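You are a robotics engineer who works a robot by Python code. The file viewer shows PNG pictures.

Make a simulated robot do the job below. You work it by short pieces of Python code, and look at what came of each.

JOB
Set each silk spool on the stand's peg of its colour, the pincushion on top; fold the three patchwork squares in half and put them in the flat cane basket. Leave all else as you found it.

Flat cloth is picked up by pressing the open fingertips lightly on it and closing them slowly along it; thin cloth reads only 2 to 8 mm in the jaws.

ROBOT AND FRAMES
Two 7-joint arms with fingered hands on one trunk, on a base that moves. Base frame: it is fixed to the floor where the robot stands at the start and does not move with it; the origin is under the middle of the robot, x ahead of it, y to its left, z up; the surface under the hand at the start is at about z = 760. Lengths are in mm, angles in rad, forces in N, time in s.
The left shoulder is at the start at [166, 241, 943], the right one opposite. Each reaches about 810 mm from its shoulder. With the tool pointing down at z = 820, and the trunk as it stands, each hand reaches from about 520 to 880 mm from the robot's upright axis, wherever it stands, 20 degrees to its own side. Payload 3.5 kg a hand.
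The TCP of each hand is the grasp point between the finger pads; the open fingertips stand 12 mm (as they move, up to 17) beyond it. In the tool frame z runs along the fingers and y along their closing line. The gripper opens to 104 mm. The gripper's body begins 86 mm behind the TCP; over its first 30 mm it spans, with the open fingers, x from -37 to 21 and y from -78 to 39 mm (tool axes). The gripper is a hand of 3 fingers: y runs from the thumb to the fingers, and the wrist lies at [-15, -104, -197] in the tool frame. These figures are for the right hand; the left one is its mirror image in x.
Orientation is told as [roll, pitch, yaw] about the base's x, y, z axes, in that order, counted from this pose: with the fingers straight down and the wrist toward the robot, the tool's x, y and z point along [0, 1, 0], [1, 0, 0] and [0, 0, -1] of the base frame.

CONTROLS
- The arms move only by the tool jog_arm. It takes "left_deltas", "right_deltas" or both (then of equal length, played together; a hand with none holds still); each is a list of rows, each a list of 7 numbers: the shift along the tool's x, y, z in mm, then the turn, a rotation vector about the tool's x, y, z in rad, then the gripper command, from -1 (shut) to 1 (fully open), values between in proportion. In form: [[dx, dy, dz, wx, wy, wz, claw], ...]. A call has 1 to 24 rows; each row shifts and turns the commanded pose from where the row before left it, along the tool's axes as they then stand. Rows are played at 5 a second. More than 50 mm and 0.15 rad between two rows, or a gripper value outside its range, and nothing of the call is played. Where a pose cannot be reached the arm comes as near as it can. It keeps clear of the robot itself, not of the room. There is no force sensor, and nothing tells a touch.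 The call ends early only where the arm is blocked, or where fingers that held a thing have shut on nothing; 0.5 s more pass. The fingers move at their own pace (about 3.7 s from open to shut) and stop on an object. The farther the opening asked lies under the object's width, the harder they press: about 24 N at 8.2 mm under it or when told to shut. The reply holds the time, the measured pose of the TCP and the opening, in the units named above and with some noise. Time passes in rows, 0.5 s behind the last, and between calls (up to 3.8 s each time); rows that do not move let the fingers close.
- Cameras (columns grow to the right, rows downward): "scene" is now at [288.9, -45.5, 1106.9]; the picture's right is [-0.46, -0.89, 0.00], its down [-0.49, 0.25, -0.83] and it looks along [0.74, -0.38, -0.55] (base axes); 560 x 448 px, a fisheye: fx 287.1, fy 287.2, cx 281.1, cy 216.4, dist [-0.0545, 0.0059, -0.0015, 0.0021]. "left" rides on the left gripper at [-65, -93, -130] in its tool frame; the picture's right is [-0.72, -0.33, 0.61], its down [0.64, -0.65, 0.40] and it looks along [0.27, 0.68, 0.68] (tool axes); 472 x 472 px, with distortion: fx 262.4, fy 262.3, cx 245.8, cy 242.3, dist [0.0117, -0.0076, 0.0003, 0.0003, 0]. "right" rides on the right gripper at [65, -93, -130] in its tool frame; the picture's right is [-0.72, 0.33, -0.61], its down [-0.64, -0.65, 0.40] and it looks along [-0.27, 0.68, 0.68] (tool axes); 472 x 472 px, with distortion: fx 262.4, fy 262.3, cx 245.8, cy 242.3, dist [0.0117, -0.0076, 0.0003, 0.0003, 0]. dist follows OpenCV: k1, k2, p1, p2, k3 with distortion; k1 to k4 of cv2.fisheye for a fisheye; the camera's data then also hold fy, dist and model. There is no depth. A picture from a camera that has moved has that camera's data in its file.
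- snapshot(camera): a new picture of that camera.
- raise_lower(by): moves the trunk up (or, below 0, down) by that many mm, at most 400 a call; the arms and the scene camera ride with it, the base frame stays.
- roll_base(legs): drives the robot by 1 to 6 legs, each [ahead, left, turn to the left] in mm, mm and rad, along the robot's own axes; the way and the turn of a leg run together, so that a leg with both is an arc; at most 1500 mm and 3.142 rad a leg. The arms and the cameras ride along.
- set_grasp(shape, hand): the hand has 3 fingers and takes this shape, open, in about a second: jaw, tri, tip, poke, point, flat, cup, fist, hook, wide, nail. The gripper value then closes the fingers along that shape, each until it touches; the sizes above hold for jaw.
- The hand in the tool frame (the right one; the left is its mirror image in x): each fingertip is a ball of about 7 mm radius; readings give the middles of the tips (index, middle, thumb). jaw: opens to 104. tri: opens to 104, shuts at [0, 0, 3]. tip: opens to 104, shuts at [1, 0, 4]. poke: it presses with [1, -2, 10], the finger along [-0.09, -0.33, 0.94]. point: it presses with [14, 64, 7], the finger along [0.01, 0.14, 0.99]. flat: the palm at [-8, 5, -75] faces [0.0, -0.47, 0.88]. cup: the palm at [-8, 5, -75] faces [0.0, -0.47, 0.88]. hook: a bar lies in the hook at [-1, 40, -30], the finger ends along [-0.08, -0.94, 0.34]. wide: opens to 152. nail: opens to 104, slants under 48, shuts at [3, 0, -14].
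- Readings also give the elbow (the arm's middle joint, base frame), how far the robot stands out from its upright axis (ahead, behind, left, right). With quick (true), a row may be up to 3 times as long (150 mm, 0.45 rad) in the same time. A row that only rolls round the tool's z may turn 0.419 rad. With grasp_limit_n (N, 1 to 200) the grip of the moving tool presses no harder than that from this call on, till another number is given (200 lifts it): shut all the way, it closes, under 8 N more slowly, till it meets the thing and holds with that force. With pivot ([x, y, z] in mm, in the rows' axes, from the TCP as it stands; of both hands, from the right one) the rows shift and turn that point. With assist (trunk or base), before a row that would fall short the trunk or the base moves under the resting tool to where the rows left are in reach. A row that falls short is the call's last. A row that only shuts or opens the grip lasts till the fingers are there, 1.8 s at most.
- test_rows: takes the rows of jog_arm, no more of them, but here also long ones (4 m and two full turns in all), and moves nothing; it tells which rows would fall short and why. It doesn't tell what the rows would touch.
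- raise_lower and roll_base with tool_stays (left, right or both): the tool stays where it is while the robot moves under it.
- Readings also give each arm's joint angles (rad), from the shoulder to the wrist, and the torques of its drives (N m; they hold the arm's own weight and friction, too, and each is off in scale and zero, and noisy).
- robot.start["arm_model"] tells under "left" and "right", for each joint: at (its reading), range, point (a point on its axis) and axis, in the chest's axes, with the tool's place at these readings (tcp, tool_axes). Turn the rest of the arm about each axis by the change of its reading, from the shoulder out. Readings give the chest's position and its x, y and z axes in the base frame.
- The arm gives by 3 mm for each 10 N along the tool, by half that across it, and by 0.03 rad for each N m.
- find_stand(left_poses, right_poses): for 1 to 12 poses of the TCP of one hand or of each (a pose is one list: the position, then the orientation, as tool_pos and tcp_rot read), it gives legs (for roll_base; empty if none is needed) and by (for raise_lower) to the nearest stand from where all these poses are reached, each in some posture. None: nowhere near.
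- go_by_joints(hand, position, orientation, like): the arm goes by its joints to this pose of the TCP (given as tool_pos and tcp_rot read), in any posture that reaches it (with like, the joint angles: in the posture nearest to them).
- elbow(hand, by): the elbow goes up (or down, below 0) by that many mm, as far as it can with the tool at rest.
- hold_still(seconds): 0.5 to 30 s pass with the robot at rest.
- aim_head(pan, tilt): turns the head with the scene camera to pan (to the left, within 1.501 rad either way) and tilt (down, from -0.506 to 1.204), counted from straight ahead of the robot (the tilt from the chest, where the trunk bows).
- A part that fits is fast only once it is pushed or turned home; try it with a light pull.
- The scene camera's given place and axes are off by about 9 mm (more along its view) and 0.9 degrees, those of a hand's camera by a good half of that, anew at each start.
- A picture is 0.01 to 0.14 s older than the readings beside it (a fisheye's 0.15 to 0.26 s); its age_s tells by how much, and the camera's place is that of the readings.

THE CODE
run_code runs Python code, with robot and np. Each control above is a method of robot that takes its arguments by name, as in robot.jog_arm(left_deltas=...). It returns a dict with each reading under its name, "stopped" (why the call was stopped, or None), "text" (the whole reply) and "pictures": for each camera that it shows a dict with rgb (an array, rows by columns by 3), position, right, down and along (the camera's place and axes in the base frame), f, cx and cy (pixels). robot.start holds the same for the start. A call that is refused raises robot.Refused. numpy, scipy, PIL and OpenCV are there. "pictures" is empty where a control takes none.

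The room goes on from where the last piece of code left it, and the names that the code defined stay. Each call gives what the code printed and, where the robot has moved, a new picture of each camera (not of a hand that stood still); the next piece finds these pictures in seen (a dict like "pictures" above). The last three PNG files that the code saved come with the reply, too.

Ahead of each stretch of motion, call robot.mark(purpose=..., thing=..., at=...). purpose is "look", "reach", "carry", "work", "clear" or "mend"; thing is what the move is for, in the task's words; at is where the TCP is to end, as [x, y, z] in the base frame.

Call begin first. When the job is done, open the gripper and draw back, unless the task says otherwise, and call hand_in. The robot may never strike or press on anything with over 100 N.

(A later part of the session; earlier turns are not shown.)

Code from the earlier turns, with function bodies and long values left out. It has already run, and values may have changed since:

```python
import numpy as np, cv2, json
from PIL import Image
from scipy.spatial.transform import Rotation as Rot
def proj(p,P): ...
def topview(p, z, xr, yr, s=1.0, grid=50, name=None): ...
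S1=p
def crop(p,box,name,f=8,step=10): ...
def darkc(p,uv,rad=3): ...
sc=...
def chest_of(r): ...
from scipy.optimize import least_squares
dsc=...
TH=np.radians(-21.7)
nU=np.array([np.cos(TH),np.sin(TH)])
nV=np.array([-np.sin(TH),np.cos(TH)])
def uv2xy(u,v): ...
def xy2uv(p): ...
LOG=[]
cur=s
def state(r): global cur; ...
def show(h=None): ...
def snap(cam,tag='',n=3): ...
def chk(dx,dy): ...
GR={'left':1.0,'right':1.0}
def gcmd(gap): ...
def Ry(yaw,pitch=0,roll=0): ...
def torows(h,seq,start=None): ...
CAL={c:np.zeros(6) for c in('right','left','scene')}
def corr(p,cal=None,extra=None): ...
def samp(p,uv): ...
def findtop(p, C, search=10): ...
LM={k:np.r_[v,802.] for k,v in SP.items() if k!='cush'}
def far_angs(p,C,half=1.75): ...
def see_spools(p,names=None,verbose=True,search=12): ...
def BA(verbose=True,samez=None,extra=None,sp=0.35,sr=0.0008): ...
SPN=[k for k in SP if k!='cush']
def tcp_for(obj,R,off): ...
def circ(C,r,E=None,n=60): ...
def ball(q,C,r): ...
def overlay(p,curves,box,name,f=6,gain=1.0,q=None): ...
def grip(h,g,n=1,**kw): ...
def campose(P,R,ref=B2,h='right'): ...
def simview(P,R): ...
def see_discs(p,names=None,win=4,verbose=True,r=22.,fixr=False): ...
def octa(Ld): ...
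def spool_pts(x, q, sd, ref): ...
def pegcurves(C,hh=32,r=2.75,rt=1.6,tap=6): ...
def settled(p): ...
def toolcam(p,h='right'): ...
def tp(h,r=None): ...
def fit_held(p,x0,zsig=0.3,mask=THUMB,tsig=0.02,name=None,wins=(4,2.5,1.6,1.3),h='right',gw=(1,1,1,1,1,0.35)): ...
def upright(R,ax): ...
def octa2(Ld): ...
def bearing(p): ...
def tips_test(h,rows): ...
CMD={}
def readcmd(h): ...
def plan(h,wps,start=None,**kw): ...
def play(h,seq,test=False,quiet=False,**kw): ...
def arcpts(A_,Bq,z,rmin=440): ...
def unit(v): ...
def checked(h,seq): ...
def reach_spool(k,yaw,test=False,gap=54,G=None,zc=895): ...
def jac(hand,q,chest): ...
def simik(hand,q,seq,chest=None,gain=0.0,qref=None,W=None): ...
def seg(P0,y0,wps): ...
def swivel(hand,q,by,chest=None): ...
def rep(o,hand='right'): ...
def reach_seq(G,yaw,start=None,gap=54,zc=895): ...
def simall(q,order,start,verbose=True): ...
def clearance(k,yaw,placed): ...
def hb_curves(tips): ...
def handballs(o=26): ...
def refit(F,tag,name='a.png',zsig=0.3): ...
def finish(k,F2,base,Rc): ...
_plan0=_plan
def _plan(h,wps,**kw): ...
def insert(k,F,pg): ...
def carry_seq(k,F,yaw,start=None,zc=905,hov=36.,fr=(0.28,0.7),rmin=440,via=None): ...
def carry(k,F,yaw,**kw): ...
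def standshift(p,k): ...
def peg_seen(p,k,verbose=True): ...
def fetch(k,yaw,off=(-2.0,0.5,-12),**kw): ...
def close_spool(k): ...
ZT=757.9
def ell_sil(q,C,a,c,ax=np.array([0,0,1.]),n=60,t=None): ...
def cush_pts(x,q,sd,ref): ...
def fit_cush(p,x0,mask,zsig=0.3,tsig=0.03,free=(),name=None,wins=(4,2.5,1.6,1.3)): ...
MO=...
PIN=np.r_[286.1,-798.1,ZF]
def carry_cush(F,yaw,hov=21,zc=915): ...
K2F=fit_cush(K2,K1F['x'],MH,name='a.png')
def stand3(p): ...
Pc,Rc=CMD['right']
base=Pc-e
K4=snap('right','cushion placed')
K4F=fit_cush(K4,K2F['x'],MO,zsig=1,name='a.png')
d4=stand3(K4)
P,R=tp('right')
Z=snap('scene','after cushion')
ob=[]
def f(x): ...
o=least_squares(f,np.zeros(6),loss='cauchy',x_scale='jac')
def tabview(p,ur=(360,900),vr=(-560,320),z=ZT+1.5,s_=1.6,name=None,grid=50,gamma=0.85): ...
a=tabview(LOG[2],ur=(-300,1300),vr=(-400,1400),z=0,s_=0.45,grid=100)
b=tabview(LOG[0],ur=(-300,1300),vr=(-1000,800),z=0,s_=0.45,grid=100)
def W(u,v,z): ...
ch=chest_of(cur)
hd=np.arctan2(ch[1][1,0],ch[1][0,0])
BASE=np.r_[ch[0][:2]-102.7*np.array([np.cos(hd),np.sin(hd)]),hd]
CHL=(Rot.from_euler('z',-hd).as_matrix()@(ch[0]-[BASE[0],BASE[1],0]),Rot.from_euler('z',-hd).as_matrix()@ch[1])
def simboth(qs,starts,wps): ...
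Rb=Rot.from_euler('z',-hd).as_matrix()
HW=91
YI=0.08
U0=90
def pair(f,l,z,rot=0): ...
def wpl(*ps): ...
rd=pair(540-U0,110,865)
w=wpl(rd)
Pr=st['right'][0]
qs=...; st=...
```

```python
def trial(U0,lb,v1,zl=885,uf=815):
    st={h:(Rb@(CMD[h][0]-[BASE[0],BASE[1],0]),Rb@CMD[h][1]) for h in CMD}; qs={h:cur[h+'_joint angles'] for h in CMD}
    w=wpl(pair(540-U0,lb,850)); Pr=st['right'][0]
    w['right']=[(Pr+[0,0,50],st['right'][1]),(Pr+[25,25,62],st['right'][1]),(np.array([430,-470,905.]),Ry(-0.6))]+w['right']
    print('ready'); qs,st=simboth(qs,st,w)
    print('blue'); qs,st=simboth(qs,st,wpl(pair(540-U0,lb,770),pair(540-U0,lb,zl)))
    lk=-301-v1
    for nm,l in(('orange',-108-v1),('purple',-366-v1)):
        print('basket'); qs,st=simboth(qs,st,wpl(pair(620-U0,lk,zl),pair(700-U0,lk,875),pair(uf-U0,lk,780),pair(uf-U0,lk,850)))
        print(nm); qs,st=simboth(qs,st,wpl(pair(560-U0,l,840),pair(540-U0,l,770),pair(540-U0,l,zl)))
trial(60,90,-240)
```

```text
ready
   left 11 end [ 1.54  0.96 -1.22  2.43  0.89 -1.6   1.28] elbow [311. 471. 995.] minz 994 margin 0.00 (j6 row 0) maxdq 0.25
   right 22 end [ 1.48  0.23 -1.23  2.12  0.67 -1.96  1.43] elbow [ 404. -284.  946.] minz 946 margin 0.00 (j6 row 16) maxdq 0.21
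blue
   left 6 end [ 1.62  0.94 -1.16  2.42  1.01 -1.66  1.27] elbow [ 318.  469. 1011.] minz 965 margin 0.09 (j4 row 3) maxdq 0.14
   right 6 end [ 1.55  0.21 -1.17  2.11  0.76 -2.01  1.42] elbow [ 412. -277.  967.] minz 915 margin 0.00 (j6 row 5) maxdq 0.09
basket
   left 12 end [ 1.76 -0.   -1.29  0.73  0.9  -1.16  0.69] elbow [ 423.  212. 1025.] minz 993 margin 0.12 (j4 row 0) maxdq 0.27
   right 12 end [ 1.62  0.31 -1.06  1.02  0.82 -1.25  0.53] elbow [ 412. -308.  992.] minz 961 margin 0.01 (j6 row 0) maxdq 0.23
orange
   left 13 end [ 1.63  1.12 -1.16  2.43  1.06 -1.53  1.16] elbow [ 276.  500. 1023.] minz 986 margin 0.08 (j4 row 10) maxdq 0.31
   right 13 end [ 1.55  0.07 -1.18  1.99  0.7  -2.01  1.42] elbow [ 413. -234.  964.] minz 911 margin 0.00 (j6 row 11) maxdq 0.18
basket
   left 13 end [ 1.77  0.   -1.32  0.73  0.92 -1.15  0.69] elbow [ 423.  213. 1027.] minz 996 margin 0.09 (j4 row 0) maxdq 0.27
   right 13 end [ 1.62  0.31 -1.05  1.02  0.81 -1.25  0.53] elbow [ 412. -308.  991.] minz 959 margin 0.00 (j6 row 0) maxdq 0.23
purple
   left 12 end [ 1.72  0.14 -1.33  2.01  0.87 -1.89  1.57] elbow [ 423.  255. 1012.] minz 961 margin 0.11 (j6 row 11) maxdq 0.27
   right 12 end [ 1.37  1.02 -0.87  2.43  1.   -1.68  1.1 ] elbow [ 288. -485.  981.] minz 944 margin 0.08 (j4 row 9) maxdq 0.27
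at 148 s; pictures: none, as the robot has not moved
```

```python
def plan2(wps,step=46,n=None,ease=True):
    ns=[len(_plan0(h,wps[h],start=CMD[h],step=step,ease=ease)) for h in('left','right')]; n=n or max(ns)
    return {h:_plan0(h,wps[h],start=CMD[h],step=step,n=n,ease=ease) for h in('left','right')}
def test2(sq):
    t=robot.test_rows(left_deltas=torows('left',sq['left'],CMD['left'])[:24],right_deltas=torows('right',sq['right'],CMD['right'])[:24])['text']
    for h in sq: print(' ',h,len(sq[h]),rep(simik(h,cur[h+'_joint angles'],sq[h]),h))
    ok='every row is in reach' in t
    print(t if not ok else 'in reach'); return ok
def play2(sq,**kw):
    rows={h:torows(h,sq[h],CMD[h]) for h in sq}; n=len(rows['left'])
    for i in range(0,n,24):
        j=min(i+23,n-1); r=state(robot.jog_arm(left_deltas=rows['left'][i:i+24],right_deltas=rows['right'][i:i+24],**kw))
        for h in sq: GR[h]=rows[h][j][6]; CMD[h]=sq[h][j][:2]
        if r.get('stopped') or 'short' in r['text']:
            print(r['text'][:700]); readcmd('left'); readcmd('right'); raise RuntimeError('stopped')
    for h in sq:
        P,R=tp(h); print(h,n,'rows -> uvz',np.r_[xy2uv(P),P[2]].round(1),'err',(P-CMD[h][0]).round(1),Rot.from_matrix(R@CMD[h][1].T).as_rotvec().round(3),'gap',cur[h+'_finger_gap'],'elbow z',cur[h+'_elbow'][2],'tau',cur[h+'_joint torques'])
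    return r
U0=60; V0=60; GO=gcmd(38)
def towld(pr): return {h:(Rb.T@pr[h][0]+[BASE[0],BASE[1],0],Rb.T@pr[h][1],GO) for h in pr}
w=wpl(towld(pair(540-U0,150-V0,840))); Pr,Rr=CMD['right']
w['right']=[(Pr+[0,0,52],Rr,GR['right']),(Pr+[25,22,62],Rr,GR['right']),(np.array([560,-510,900.]),Ry(-0.6))]+w['right']
sq=plan2(w,step=48); ok=test2(sq)
print(np.round([x[0] for x in sq['right']]).astype(int).tolist())
```

```text
left 21 end [ 1.53  0.96 -1.25  2.43  0.86 -1.58  1.29] elbow [449. 441. 992.] minz 992 margin 0.00 (j6 row 0) maxdq 0.14
  right 21 end [ 1.45  0.23 -1.23  2.12  0.63 -1.95  1.41] elbow [ 542. -316.  936.] minz 935 margin 0.00 (j6 row 16) maxdq 0.22
in reach
[[289, -797, 881], [304, -785, 915], [339, -753, 917], [375, -722, 916], [412, -691, 914], [448, -660, 912], [483, -627, 910], [515, -592, 907], [542, -553, 904], [560, -509, 900], [572, -462, 896], [582, -416, 891], [591, -369, 886], [599, -322, 880], [605, -275, 874], [611, -228, 868], [615, -181, 862], [618, -134, 855], [620, -87, 848], [621, -49, 842], [621, -32, 840]]
at 148 s; pictures: scene
```

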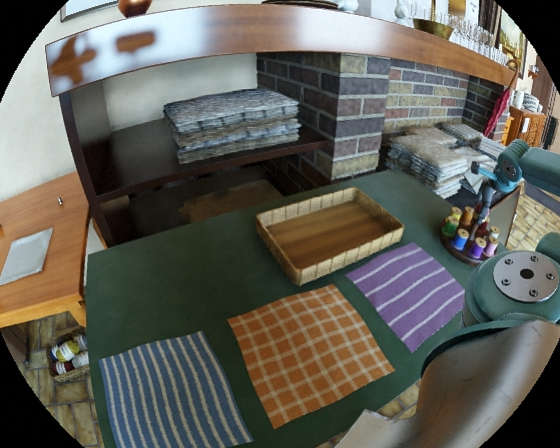

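```python
w['right'][0]=(Pr+[0,0,66],Rr,GR['right']); w['right'][1]=(Pr+[28,24,74],Rr,GR['right'])
sq=plan2(w,step=48); assert test2(sq); print(np.round([x[0] for x in sq['right'][:4]]))
robot.mark(purpose="reach",thing="blue patchwork square",at=W(540,59,770).round().tolist())
play2(sq)
def basepose():
    ch=chest_of(cur); hd=np.arctan2(ch[1][1,0],ch[1][0,0]); return np.r_[ch[0][:2]-102.7*np.array([np.cos(hd),np.sin(hd)]),hd]
def roll_to(u,v,hd=TH):
    b=basepose(); d=uv2xy(u,v)-b[:2]; turn=hd-b[2]; a=b[2]+turn/2; k=(turn/2)/np.sin(turn/2) if abs(turn)>1e-4 else 1
    leg=[float(k*(d[0]*np.cos(a)+d[1]*np.sin(a))),float(k*(-d[0]*np.sin(a)+d[1]*np.cos(a))),float(turn)]
    state(robot.roll_base(legs=[leg])); b=basepose(); print('leg',np.round(leg,3),'base uv',xy2uv(b).round(1),'hd err',round(b[2]-hd,4))
    readcmd('left'); readcmd('right')
pp=snap('scene','stand done'); crop(pp,(420,180,520,280),'a.png',8)
roll_to(U0,V0)
state(robot.aim_head(pan=0.0,tilt=0.9)); show()
D0={c:snap(c,'blue ready') for c in('scene','left','right')}
tabview(D0['scene'],name='b.png');
```

```text
left 22 end [ 1.53  0.96 -1.25  2.43  0.86 -1.58  1.29] elbow [449. 441. 992.] minz 992 margin 0.00 (j6 row 0) maxdq 0.14
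  right 22 end [ 1.44  0.23 -1.23  2.12  0.62 -1.96  1.4 ] elbow [ 541. -315.  934.] minz 933 margin 0.00 (j6 row 17) maxdq 0.22
in reach
[[ 289. -797.  880.]
 [ 292. -795.  924.]
 [ 327. -765.  929.]
 [ 361. -734.  928.]]
left 22 rows -> uvz [520.9 369.  839.6] err [-0.1  0.6 -0.4] [ 0.002 -0.002 -0.001] gap 39.2 elbow z 1051.0 tau [8.67, -0.76, 6.32, -0.36, -0.41, 0.13, -0.11]
right 22 rows -> uvz [588.8 200.5 840.7] err [0.4 0.9 0.7] [-0.005 -0.     0.   ] gap 38.4 elbow z 1001.0 tau [13.51, 0.06, 4.93, 0.72, -0.33, 0.13, 0.06]
leg [-75.015  53.042  -0.381] base uv [61.1 60. ] hd err 0.0075
cmd left [592.   28.  839.9] [ 0.0025 -0.002  -0.4517] meas-cmd [-0.2  0.3  0.1] [-0.0004  0.0002 -0.0003]
cmd right [ 525.6 -141.   841.2] [-0.0038 -0.     -0.2888] meas-cmd [ 0.4 -0.2 -0.4] [ 0.0008 -0.0002 -0.0012]
left [591.6, 28.3, 839.9] [0.002, -0.002, -0.452] gap 39.2 tips [[-6.2, 25.9, 3.9], [11.0, 25.1, 4.0], [0.7, -26.7, 3.0]] 
  q [1.902, 0.988, -1.656, 2.429, 0.908, -1.407, 1.431] elbow [542.0, 364.0, 1052.0] tau [8.54, -0.46, 6.14, -0.22, -0.5, 0.12, -0.08]
right [525.8, -141.1, 840.8] [-0.003, 0.0, -0.29] gap 38.2 tips [[6.2, 26.4, 4.4], [-11.4, 26.2, 4.4], [0.0, -26.0, 3.2]] 
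  q [1.695, 0.284, -1.45, 2.117, 0.822, -1.787, 1.611] elbow [358.0, -395.0, 1001.0] tau [13.14, -0.18, 4.92, 0.29, -0.38, 0.04, 0.09]
chest [174.6, -3.9, 1051.2] base [79.5, 31.5, -0.372] t 156.5
at 157 s; pictures: scene, right, left, a.png, b.png
```

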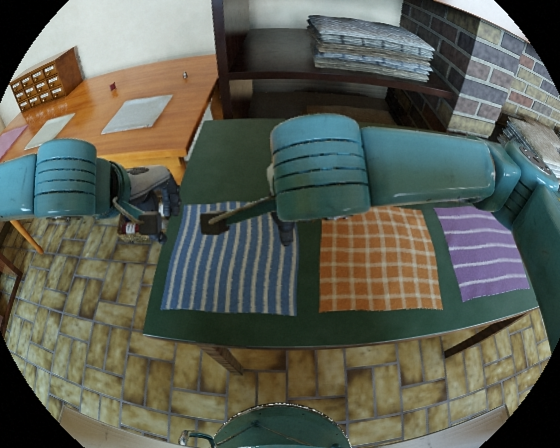

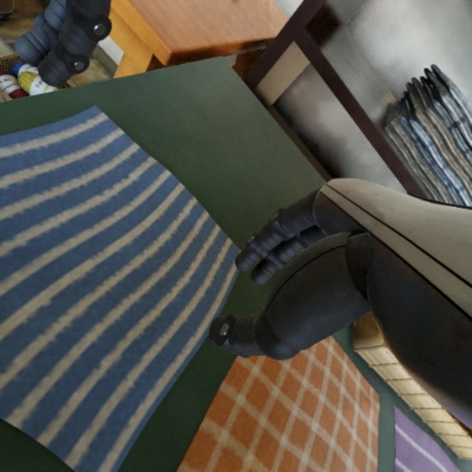

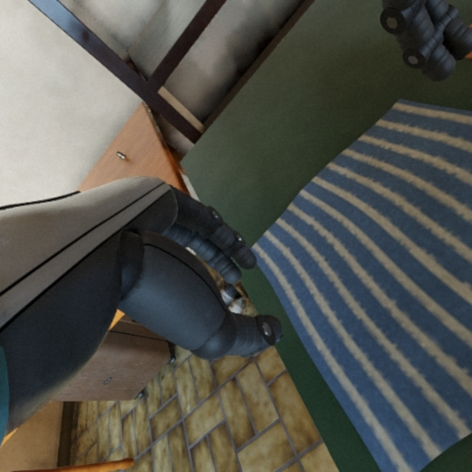

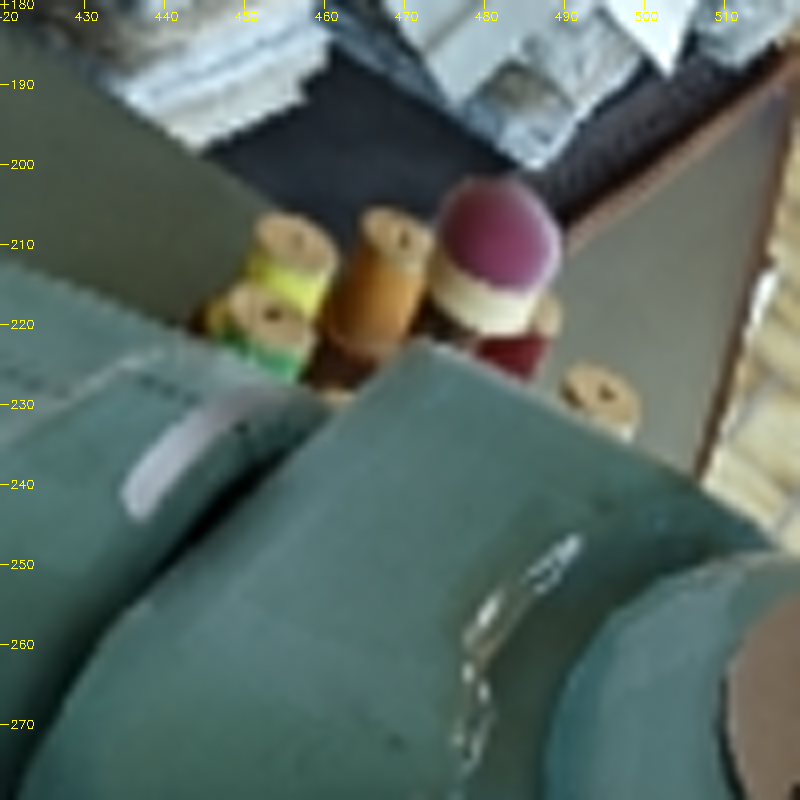

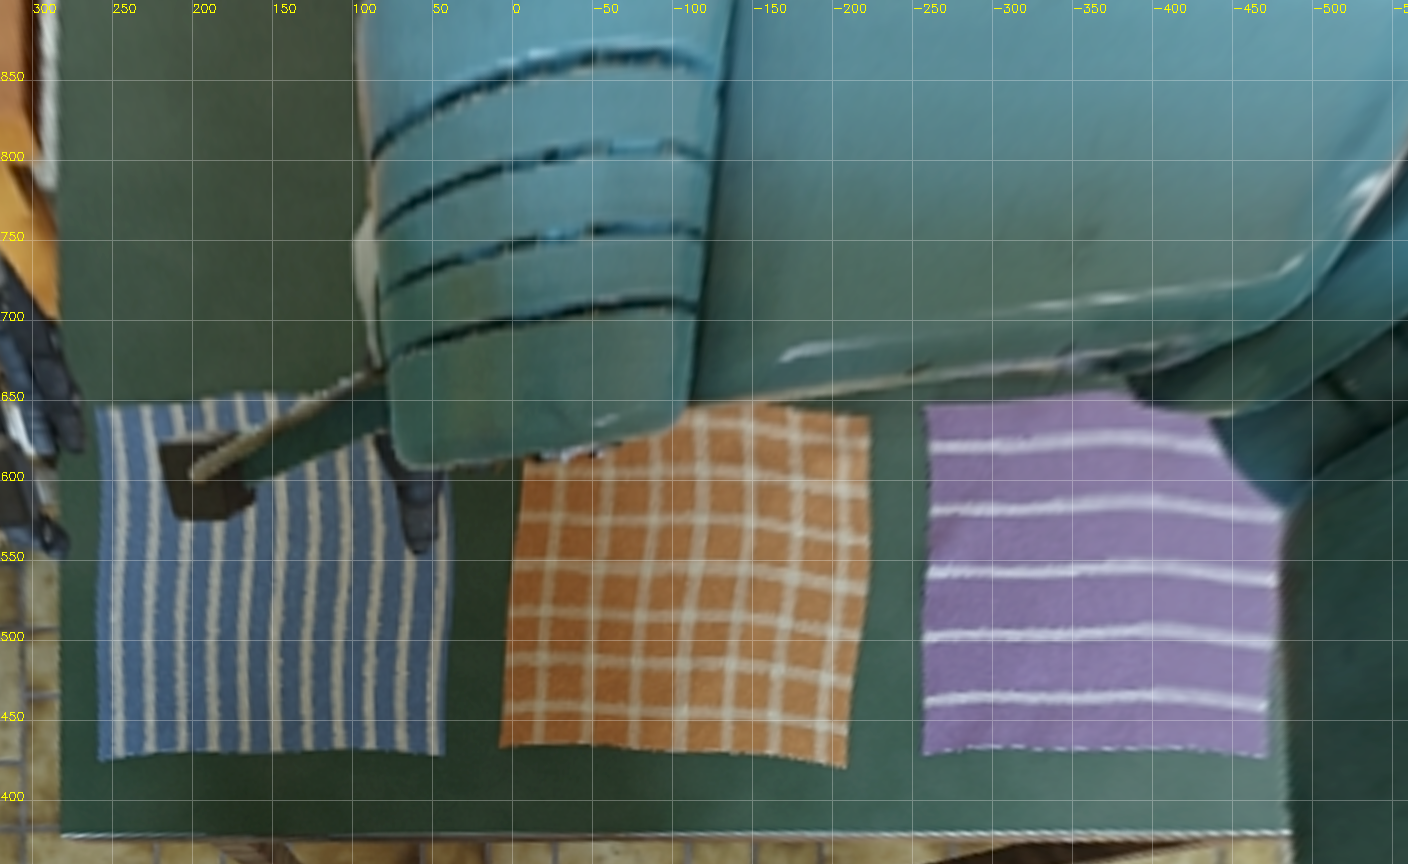

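```python
kw=dict(ur=(400,700),vr=(-10,300),s_=2.4,grid=20)
Image.fromarray(np.hstack([tabview(D0['left'],**kw),tabview(D0['right'],**kw)])).save('a.png')
for h in('left','right'): print(h,xy2uv(tp(h)[0]))
```

```text
left [539.50750651 244.63520447]
right [540.71526486  63.317436  ]
at 157 s; pictures: a.png
```

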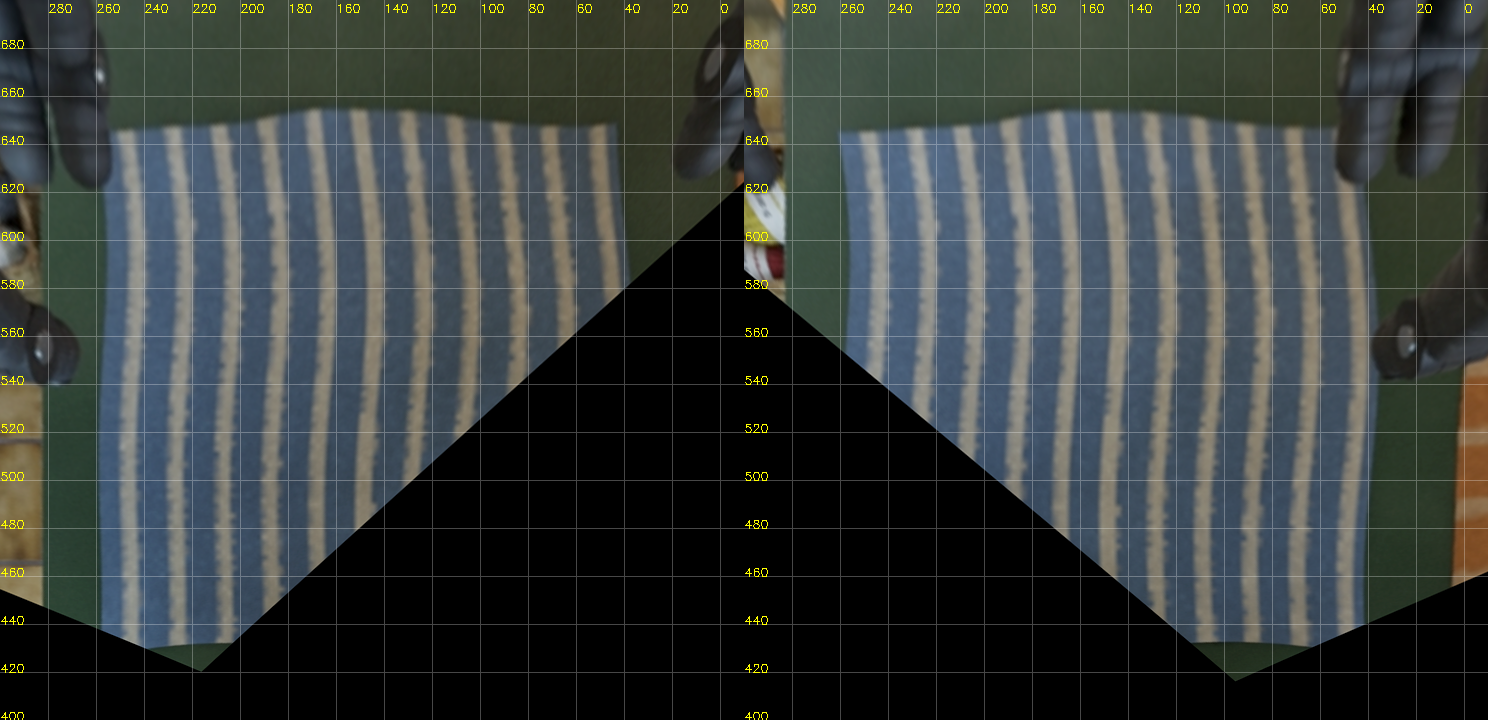

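```python
def pairW(u,v,z,rot=0,hw=90,g=None,pitch=0):
    return {h:(W(u-sg*hw*np.sin(rot),v+sg*hw*np.cos(rot),z),Ry(TH+rot-sg*YI,pitch),g) for h,sg in(('left',1),('right',-1))}
def seq2(ps): return {h:[(p_[h][0],p_[h][1],GR[h] if p_[h][2] is None else p_[h][2]) for p_ in ps] for h in('left','right')}
UB,VB=538.5,147.5
sq=seq2([pairW(UB+0.5,VB+3,820),pairW(UB,VB,790),pairW(UB,VB,777),pairW(UB,VB,772.5),pairW(UB,VB,770)])
assert test2(sq); play2(sq); show()
D1={c:snap(c,'blue pressed') for c in('left','right')}
Image.fromarray(np.hstack([overlay(D1['left'],[],(170,190,330,370),None,4,1.5),overlay(D1['right'],[],(160,190,320,370),None,4,1.5)])).save('a.png')
```

```text
left 5 end [ 1.74  0.94 -1.77  2.38  0.65 -1.34  1.51] elbow [ 547.  353. 1016.] minz 1015 margin 0.09 (j4 row 0) maxdq 0.11
  right 5 end [ 1.58  0.32 -1.59  2.1   0.64 -1.69  1.65] elbow [ 345. -400.  963.] minz 963 margin 0.24 (j6 row 0) maxdq 0.08
in reach
left 5 rows -> uvz [538.3 237.5 772.2] err [-0.2  0.   2.2] [-0.    -0.005 -0.002] gap 39.3 elbow z 1014.0 tau [6.57, -0.21, 4.34, 0.61, -0.07, 0.2, -0.1]
right 5 rows -> uvz [539.   57.3 772. ] err [ 0.4 -0.4  2. ] [-0.002 -0.001  0.002] gap 38.4 elbow z 964.0 tau [10.96, 0.15, 3.43, 0.52, 0.08, 0.28, 0.1]
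left [588.0, 21.6, 772.2] [0.002, -0.005, -0.461] gap 39.3 tips [[-6.2, 25.9, 3.9], [11.0, 25.1, 4.0], [0.7, -26.7, 3.0]] 
  q [1.717, 0.944, -1.745, 2.382, 0.649, -1.346, 1.496] elbow [546.0, 354.0, 1014.0] tau [6.57, -0.21, 4.34, 0.61, -0.07, 0.2, -0.1]
right [522.0, -146.1, 772.0] [-0.002, -0.002, -0.297] gap 38.4 tips [[6.2, 26.4, 4.4], [-11.4, 26.2, 4.4], [0.0, -26.0, 3.2]] 
  q [1.576, 0.316, -1.587, 2.098, 0.642, -1.688, 1.648] elbow [345.0, -400.0, 964.0] tau [10.96, 0.15, 3.43, 0.52, 0.08, 0.28, 0.1]
chest [173.5, -3.6, 1052.4] base [79.5, 31.5, -0.372] t 157.8
at 158 s; pictures: scene, right, left, a.png
```

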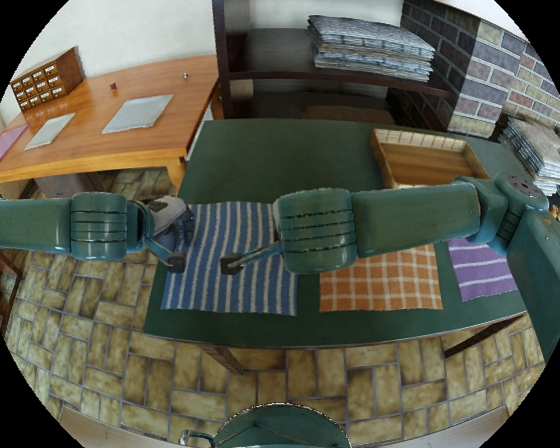

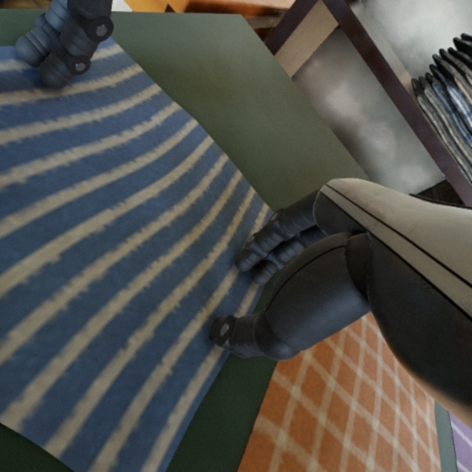

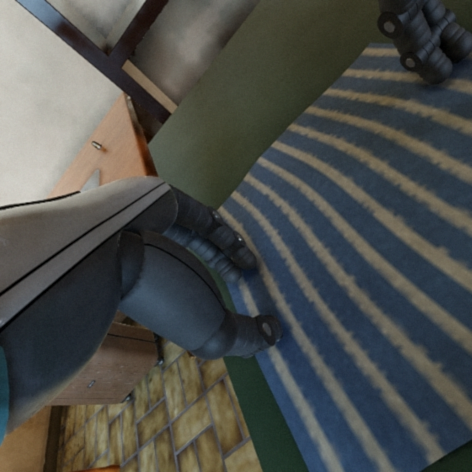

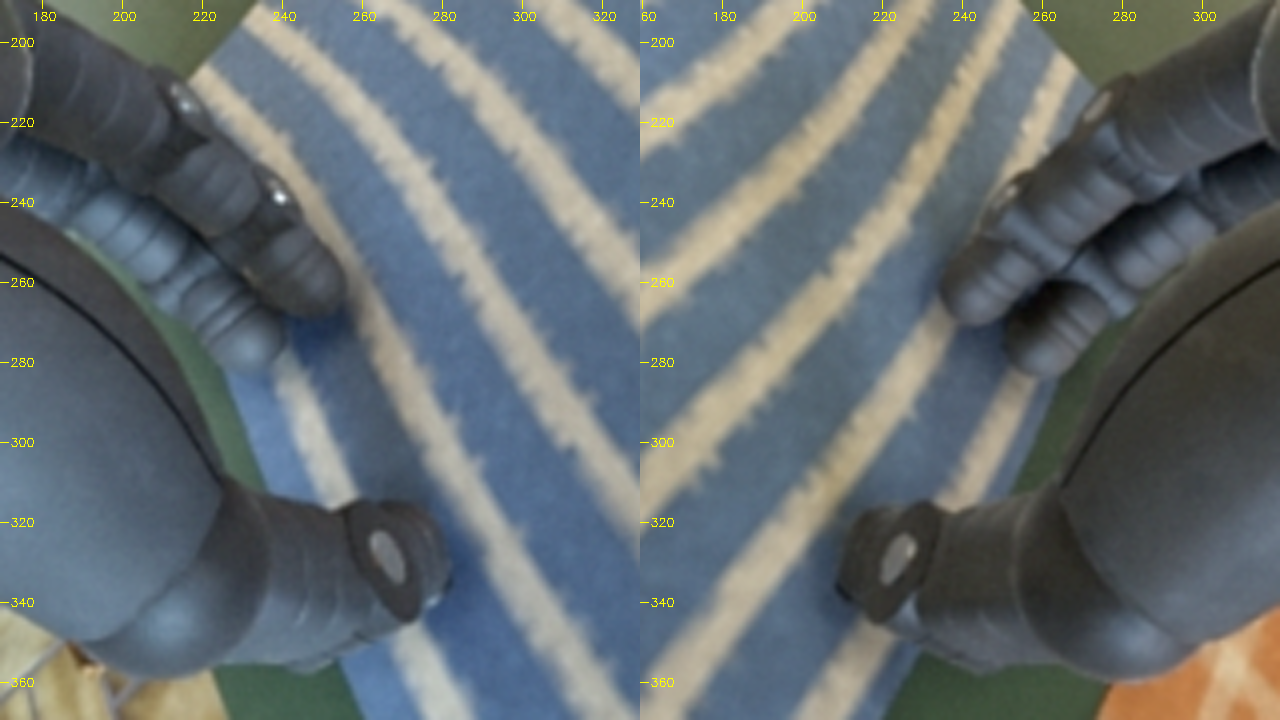

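```python
robot.mark(purpose="work",thing="fold the blue patchwork square",at=W(UB,VB-90,885).round().tolist())
def pinch():
    sq={h:[(CMD[h][0],CMD[h][1],gcmd(g)) for g in(32,26,20,14,7,0,0)] for h in('left','right')}
    return play2(sq,grasp_limit_n=200)
pinch(); show()
D2={c:snap(c,'blue pinched') for c in('left','right')}
Image.fromarray(np.hstack([overlay(D2['left'],[],(170,190,330,370),None,4,1.5),overlay(D2['right'],[],(160,190,320,370),None,4,1.5)])).save('a.png')
Image.fromarray(np.hstack([tabview(D2['left'],**kw),tabview(D2['right'],**kw)])).save('b.png')
```

```text
left 7 rows -> uvz [538.4 237.8 772.1] err [0.  0.3 2.1] [-0.    -0.005 -0.002] gap 0.0 elbow z 1014.0 tau [6.81, -0.27, 4.47, 0.84, 0.06, 0.15, -0.07]
right 7 rows -> uvz [537.7  58.1 771.9] err [-0.5  0.9  1.9] [-0.002  0.001  0.002] gap 0.0 elbow z 964.0 tau [11.31, 0.81, 3.43, -0.27, -0.18, -0.45, -0.05]
left [588.2, 21.9, 772.1] [0.002, -0.005, -0.461] gap 0.0 tips [[-7.4, 3.2, 3.9], [10.8, 0.4, 4.2], [1.4, -1.7, 2.7]] 
  q [1.717, 0.944, -1.744, 2.382, 0.651, -1.346, 1.496] elbow [546.0, 354.0, 1014.0] tau [6.81, -0.27, 4.47, 0.84, 0.06, 0.15, -0.07]
right [521.1, -144.8, 771.9] [-0.002, 0.0, -0.297] gap 0.0 tips [[7.0, 1.6, 3.6], [-10.2, 0.7, 2.6], [-0.9, -1.5, 3.3]] 
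  q [1.576, 0.312, -1.585, 2.1, 0.646, -1.691, 1.651] elbow [346.0, -399.0, 964.0] tau [11.31, 0.81, 3.43, -0.27, -0.18, -0.45, -0.05]
chest [173.7, -3.5, 1052.1] base [79.5, 31.6, -0.372] t 161.6
at 162 s; pictures: scene, right, left, a.png, b.png
```

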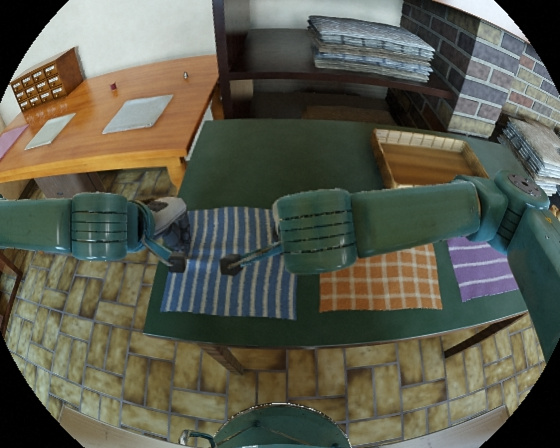

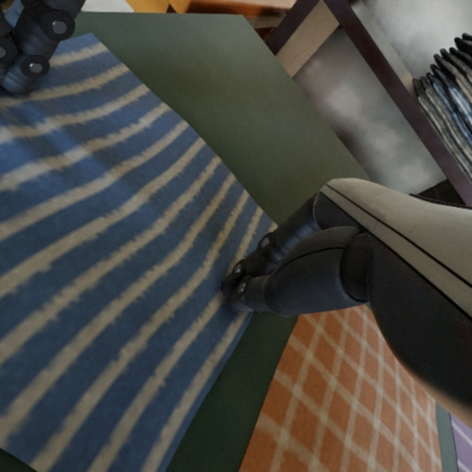

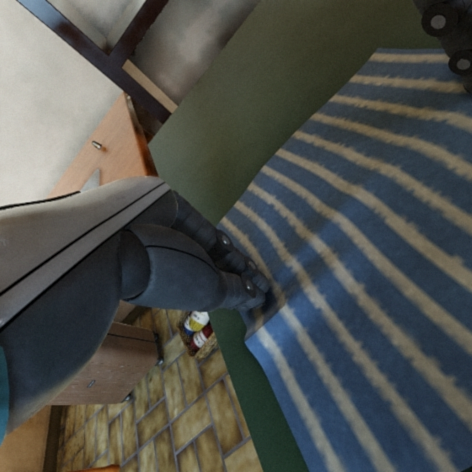

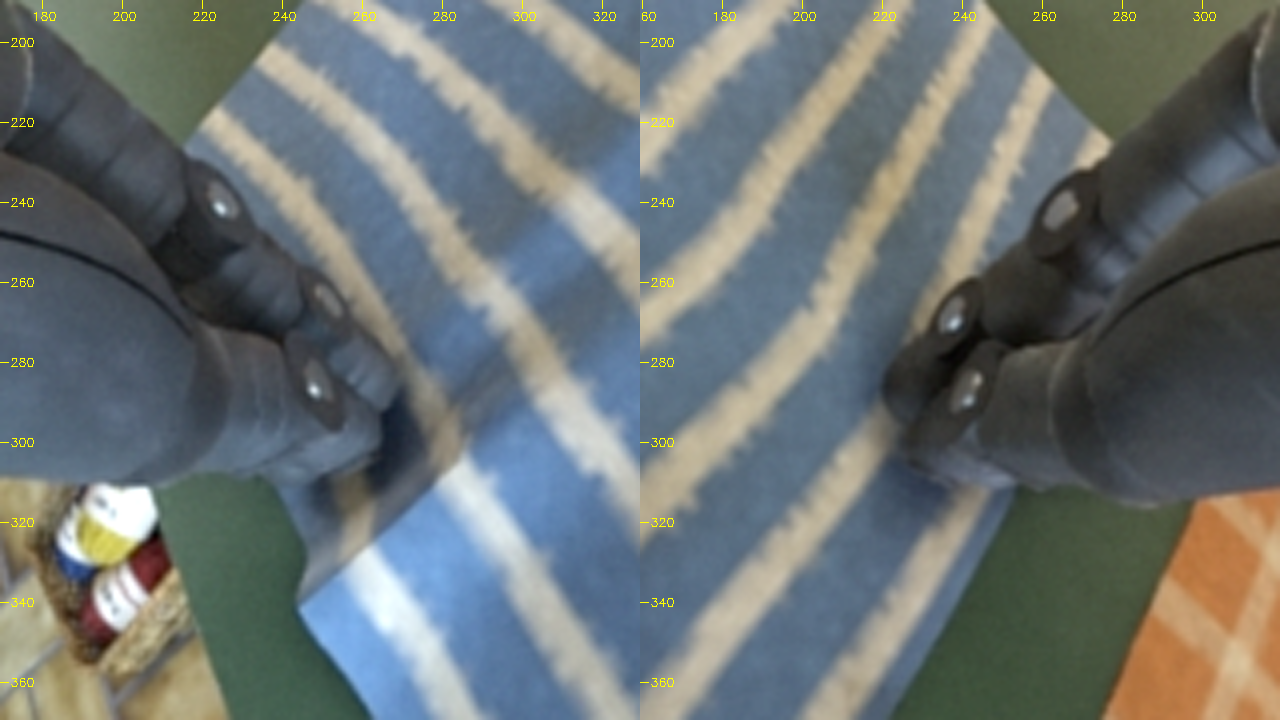

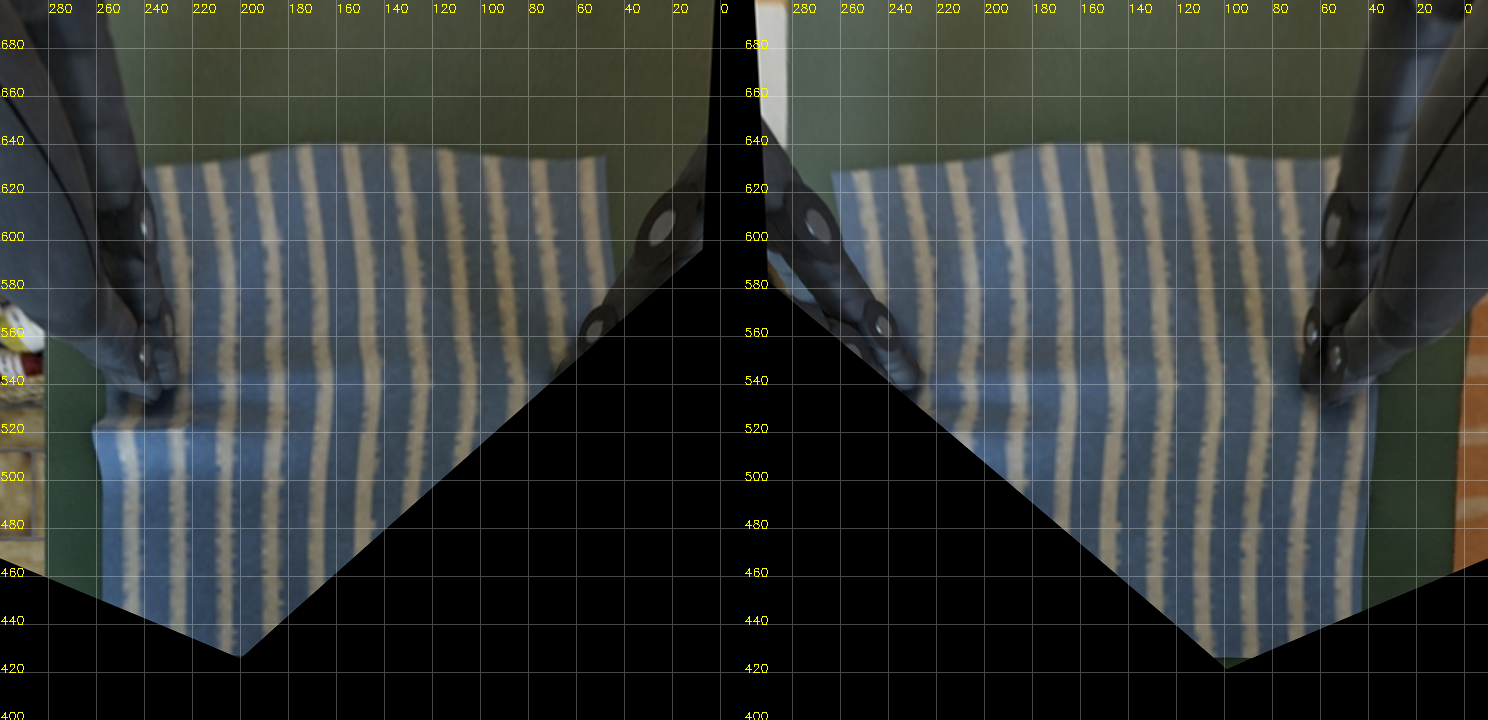

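```python
robot.mark(purpose="mend",thing="blue patchwork square: grip anew",at=W(528,VB-90,790).round().tolist())
sq=seq2([pairW(UB,VB,779,g=-1),pairW(534,VB,787,g=gcmd(30)),pairW(528,VB,790,g=gcmd(74)),pairW(528,VB,790,g=gcmd(74))])
play2(sq); show()
D3={c:snap(c,'blue again') for c in('left','right','scene')}
kw=dict(ur=(390,690),vr=(-10,300),s_=1.7,grid=20)
Image.fromarray(np.hstack([tabview(D3[c],**kw) for c in('left','scene','right')])).save('b.png')
```

```text
left 4 rows -> uvz [527.1 237.7 790.1] err [-0.8  0.6  0.1] [ 0.001 -0.003 -0.002] gap 43.4 elbow z 1025.0 tau [8.2, -0.05, 5.99, 0.49, -0.47, 0.1, -0.09]
right 4 rows -> uvz [528.3  57.4 789.6] err [ 0.3 -0.2 -0.4] [-0.003  0.001  0.002] gap 42.1 elbow z 970.0 tau [12.33, 0.02, 4.75, 0.83, -0.36, 0.07, 0.05]
left [577.6, 26.0, 790.1] [0.002, -0.002, -0.461] gap 43.4 tips [[-5.5, 33.5, 3.8], [11.2, 31.2, 4.5], [0.2, -32.6, 2.9]] 
  q [1.777, 0.96, -1.738, 2.445, 0.707, -1.386, 1.511] elbow [545.0, 358.0, 1025.0] tau [8.2, -0.05, 5.99, 0.49, -0.47, 0.1, -0.09]
right [512.1, -142.0, 789.6] [-0.003, 0.0, -0.297] gap 42.1 tips [[5.9, 32.8, 3.6], [-11.0, 29.5, 3.9], [-0.1, -33.2, 3.6]] 
  q [1.597, 0.305, -1.55, 2.149, 0.684, -1.754, 1.665] elbow [349.0, -398.0, 970.0] tau [12.33, 0.02, 4.75, 0.83, -0.36, 0.07, 0.05]
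chest [174.6, -4.0, 1051.2] base [79.5, 31.5, -0.372] t 162.9
at 163 s; pictures: scene, right, left, b.png
```

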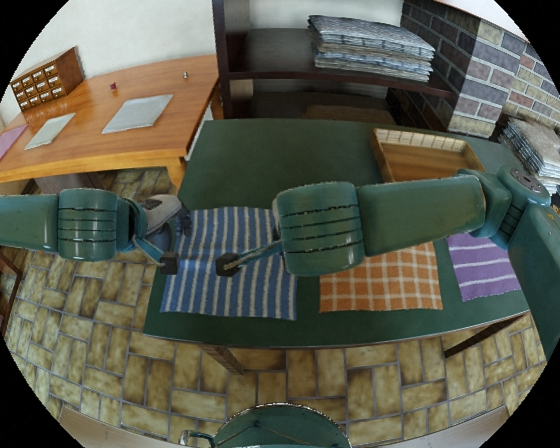

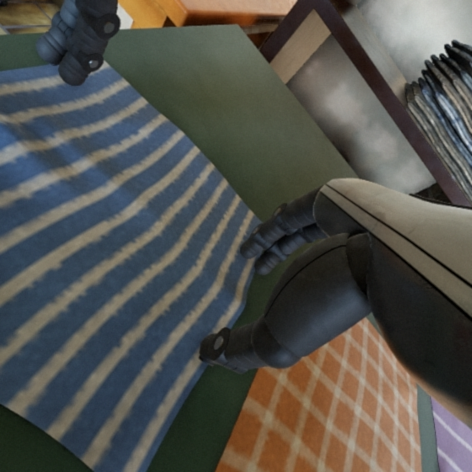

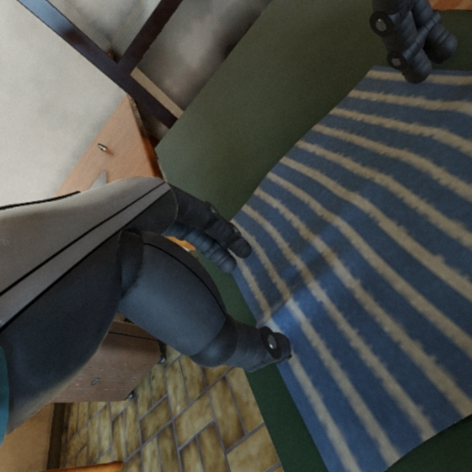

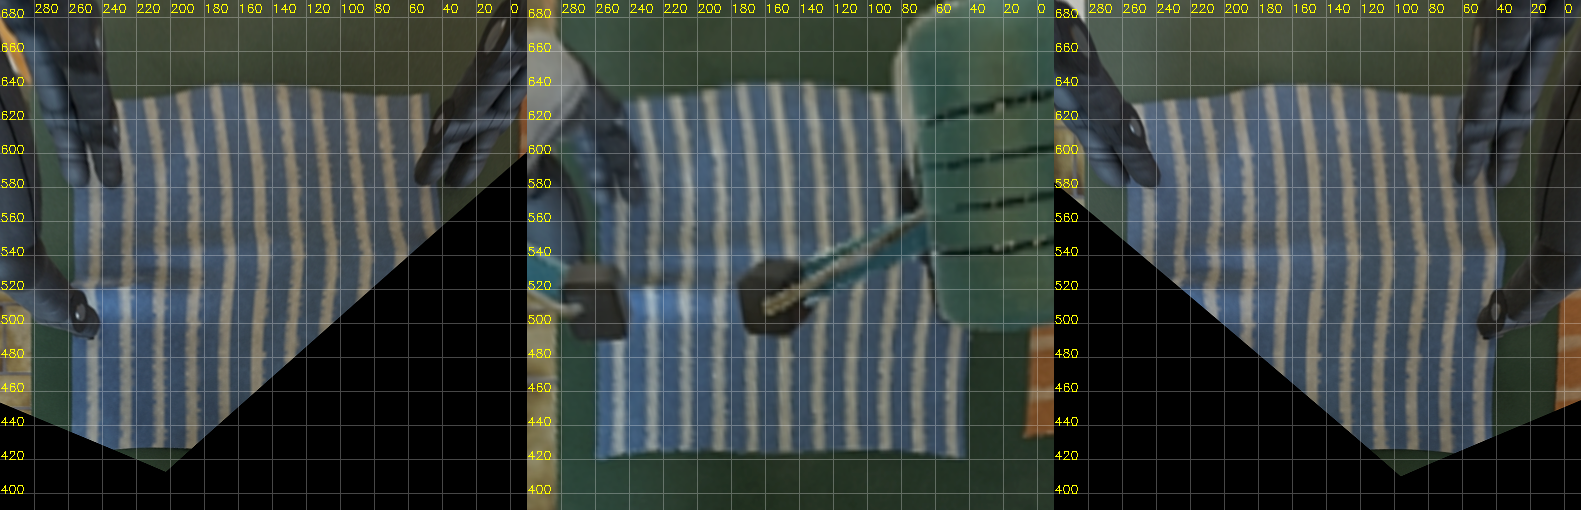

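```python
def pitch_for(gap,d=1.3): return -min(d/(gap+14.),0.05)
UB=528.
sq=seq2([pairW(UB,VB,z,g=gcmd(74),pitch=pitch_for(74)) for z in(779,773,770,768)])
play2(sq); show()
robot.mark(purpose="work",thing="fold the blue patchwork square",at=W(UB,VB-90,885).round().tolist())
sq=seq2([pairW(UB,VB,768,g=gcmd(g),pitch=pitch_for(g)) for g in(69,64,59,54,49,44)])
play2(sq); show()
D4={c:snap(c,'blue half closed') for c in('left','right','scene')}
Image.fromarray(np.hstack([tabview(D4[c],**kw) for c in('left','scene','right')])).save('b.png')
Image.fromarray(np.hstack([overlay(D4['left'],[],(170,190,330,370),None,4,1.5),overlay(D4['right'],[],(160,190,320,370),None,4,1.5)])).save('a.png')
```

```text
left 4 rows -> uvz [528.1 237.4 771.9] err [ 0.  -0.1  3.9] [ 0.006  0.003 -0.002] gap 74.8 elbow z 1013.0 tau [6.11, -0.14, 3.23, 0.66, 0.2, 0.08, -0.09]
right 4 rows -> uvz [528.4  57.8 771.6] err [0.5 0.1 3.6] [0.008 0.003 0.001] gap 74.8 elbow z 958.0 tau [9.61, -0.05, 2.78, 0.64, 0.29, 0.1, -0.04]
left [578.4, 25.3, 771.9] [0.004, -0.01, -0.461] gap 74.8 tips [[-6.7, 44.0, 3.4], [11.7, 43.2, 3.8], [1.8, -46.1, 1.8]] 
  q [1.721, 0.953, -1.763, 2.424, 0.625, -1.368, 1.525] elbow [545.0, 356.0, 1013.0] tau [6.11, -0.14, 3.23, 0.66, 0.2, 0.08, -0.09]
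right [512.3, -141.7, 771.6] [0.007, -0.01, -0.298] gap 74.8 tips [[5.7, 43.5, 4.2], [-10.6, 44.5, 3.1], [0.0, -44.7, 3.0]] 
  q [1.56, 0.314, -1.585, 2.138, 0.621, -1.719, 1.674] elbow [344.0, -399.0, 958.0] tau [9.61, -0.05, 2.78, 0.64, 0.29, 0.1, -0.04]
chest [173.6, -3.7, 1051.6] base [79.5, 31.5, -0.372] t 164.2
left 6 rows -> uvz [526.4 236.4 772.1] err [-1.9 -0.4  4.1] [ 0.003  0.006 -0.005] gap 41.2 elbow z 1013.0 tau [6.36, 1.01, 3.51, -0.78, -0.45, -0.06, -0.14]
right 6 rows -> uvz [529.4  57.9 772.4] err [ 1.5 -0.1  4.4] [ 0.005 -0.    -0.003] gap 44.4 elbow z 958.0 tau [8.3, -0.36, 1.89, 1.56, 0.96, -0.02, -0.2]
left [576.5, 25.0, 772.1] [0.0, -0.016, -0.464] gap 41.2 tips [[-6.2, 26.1, 3.2], [10.3, 30.0, 3.1], [0.0, -23.2, 1.3]] 
  q [1.717, 0.955, -1.763, 2.431, 0.616, -1.367, 1.531] elbow [544.0, 357.0, 1013.0] tau [6.36, 1.01, 3.51, -0.78, -0.45, -0.06, -0.14]
right [513.3, -141.9, 772.4] [0.005, -0.021, -0.302] gap 44.4 tips [[6.5, 29.8, 4.1], [-11.7, 28.6, 4.4], [0.2, -29.1, 3.2]] 
  q [1.56, 0.312, -1.588, 2.14, 0.611, -1.724, 1.679] elbow [345.0, -399.0, 958.0] tau [8.3, -0.36, 1.89, 1.56, 0.96, -0.02, -0.2]
chest [173.4, -3.5, 1051.5] base [79.4, 31.6, -0.372] t 166.1
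at 166 s; pictures: scene, right, left, b.png, a.png
```

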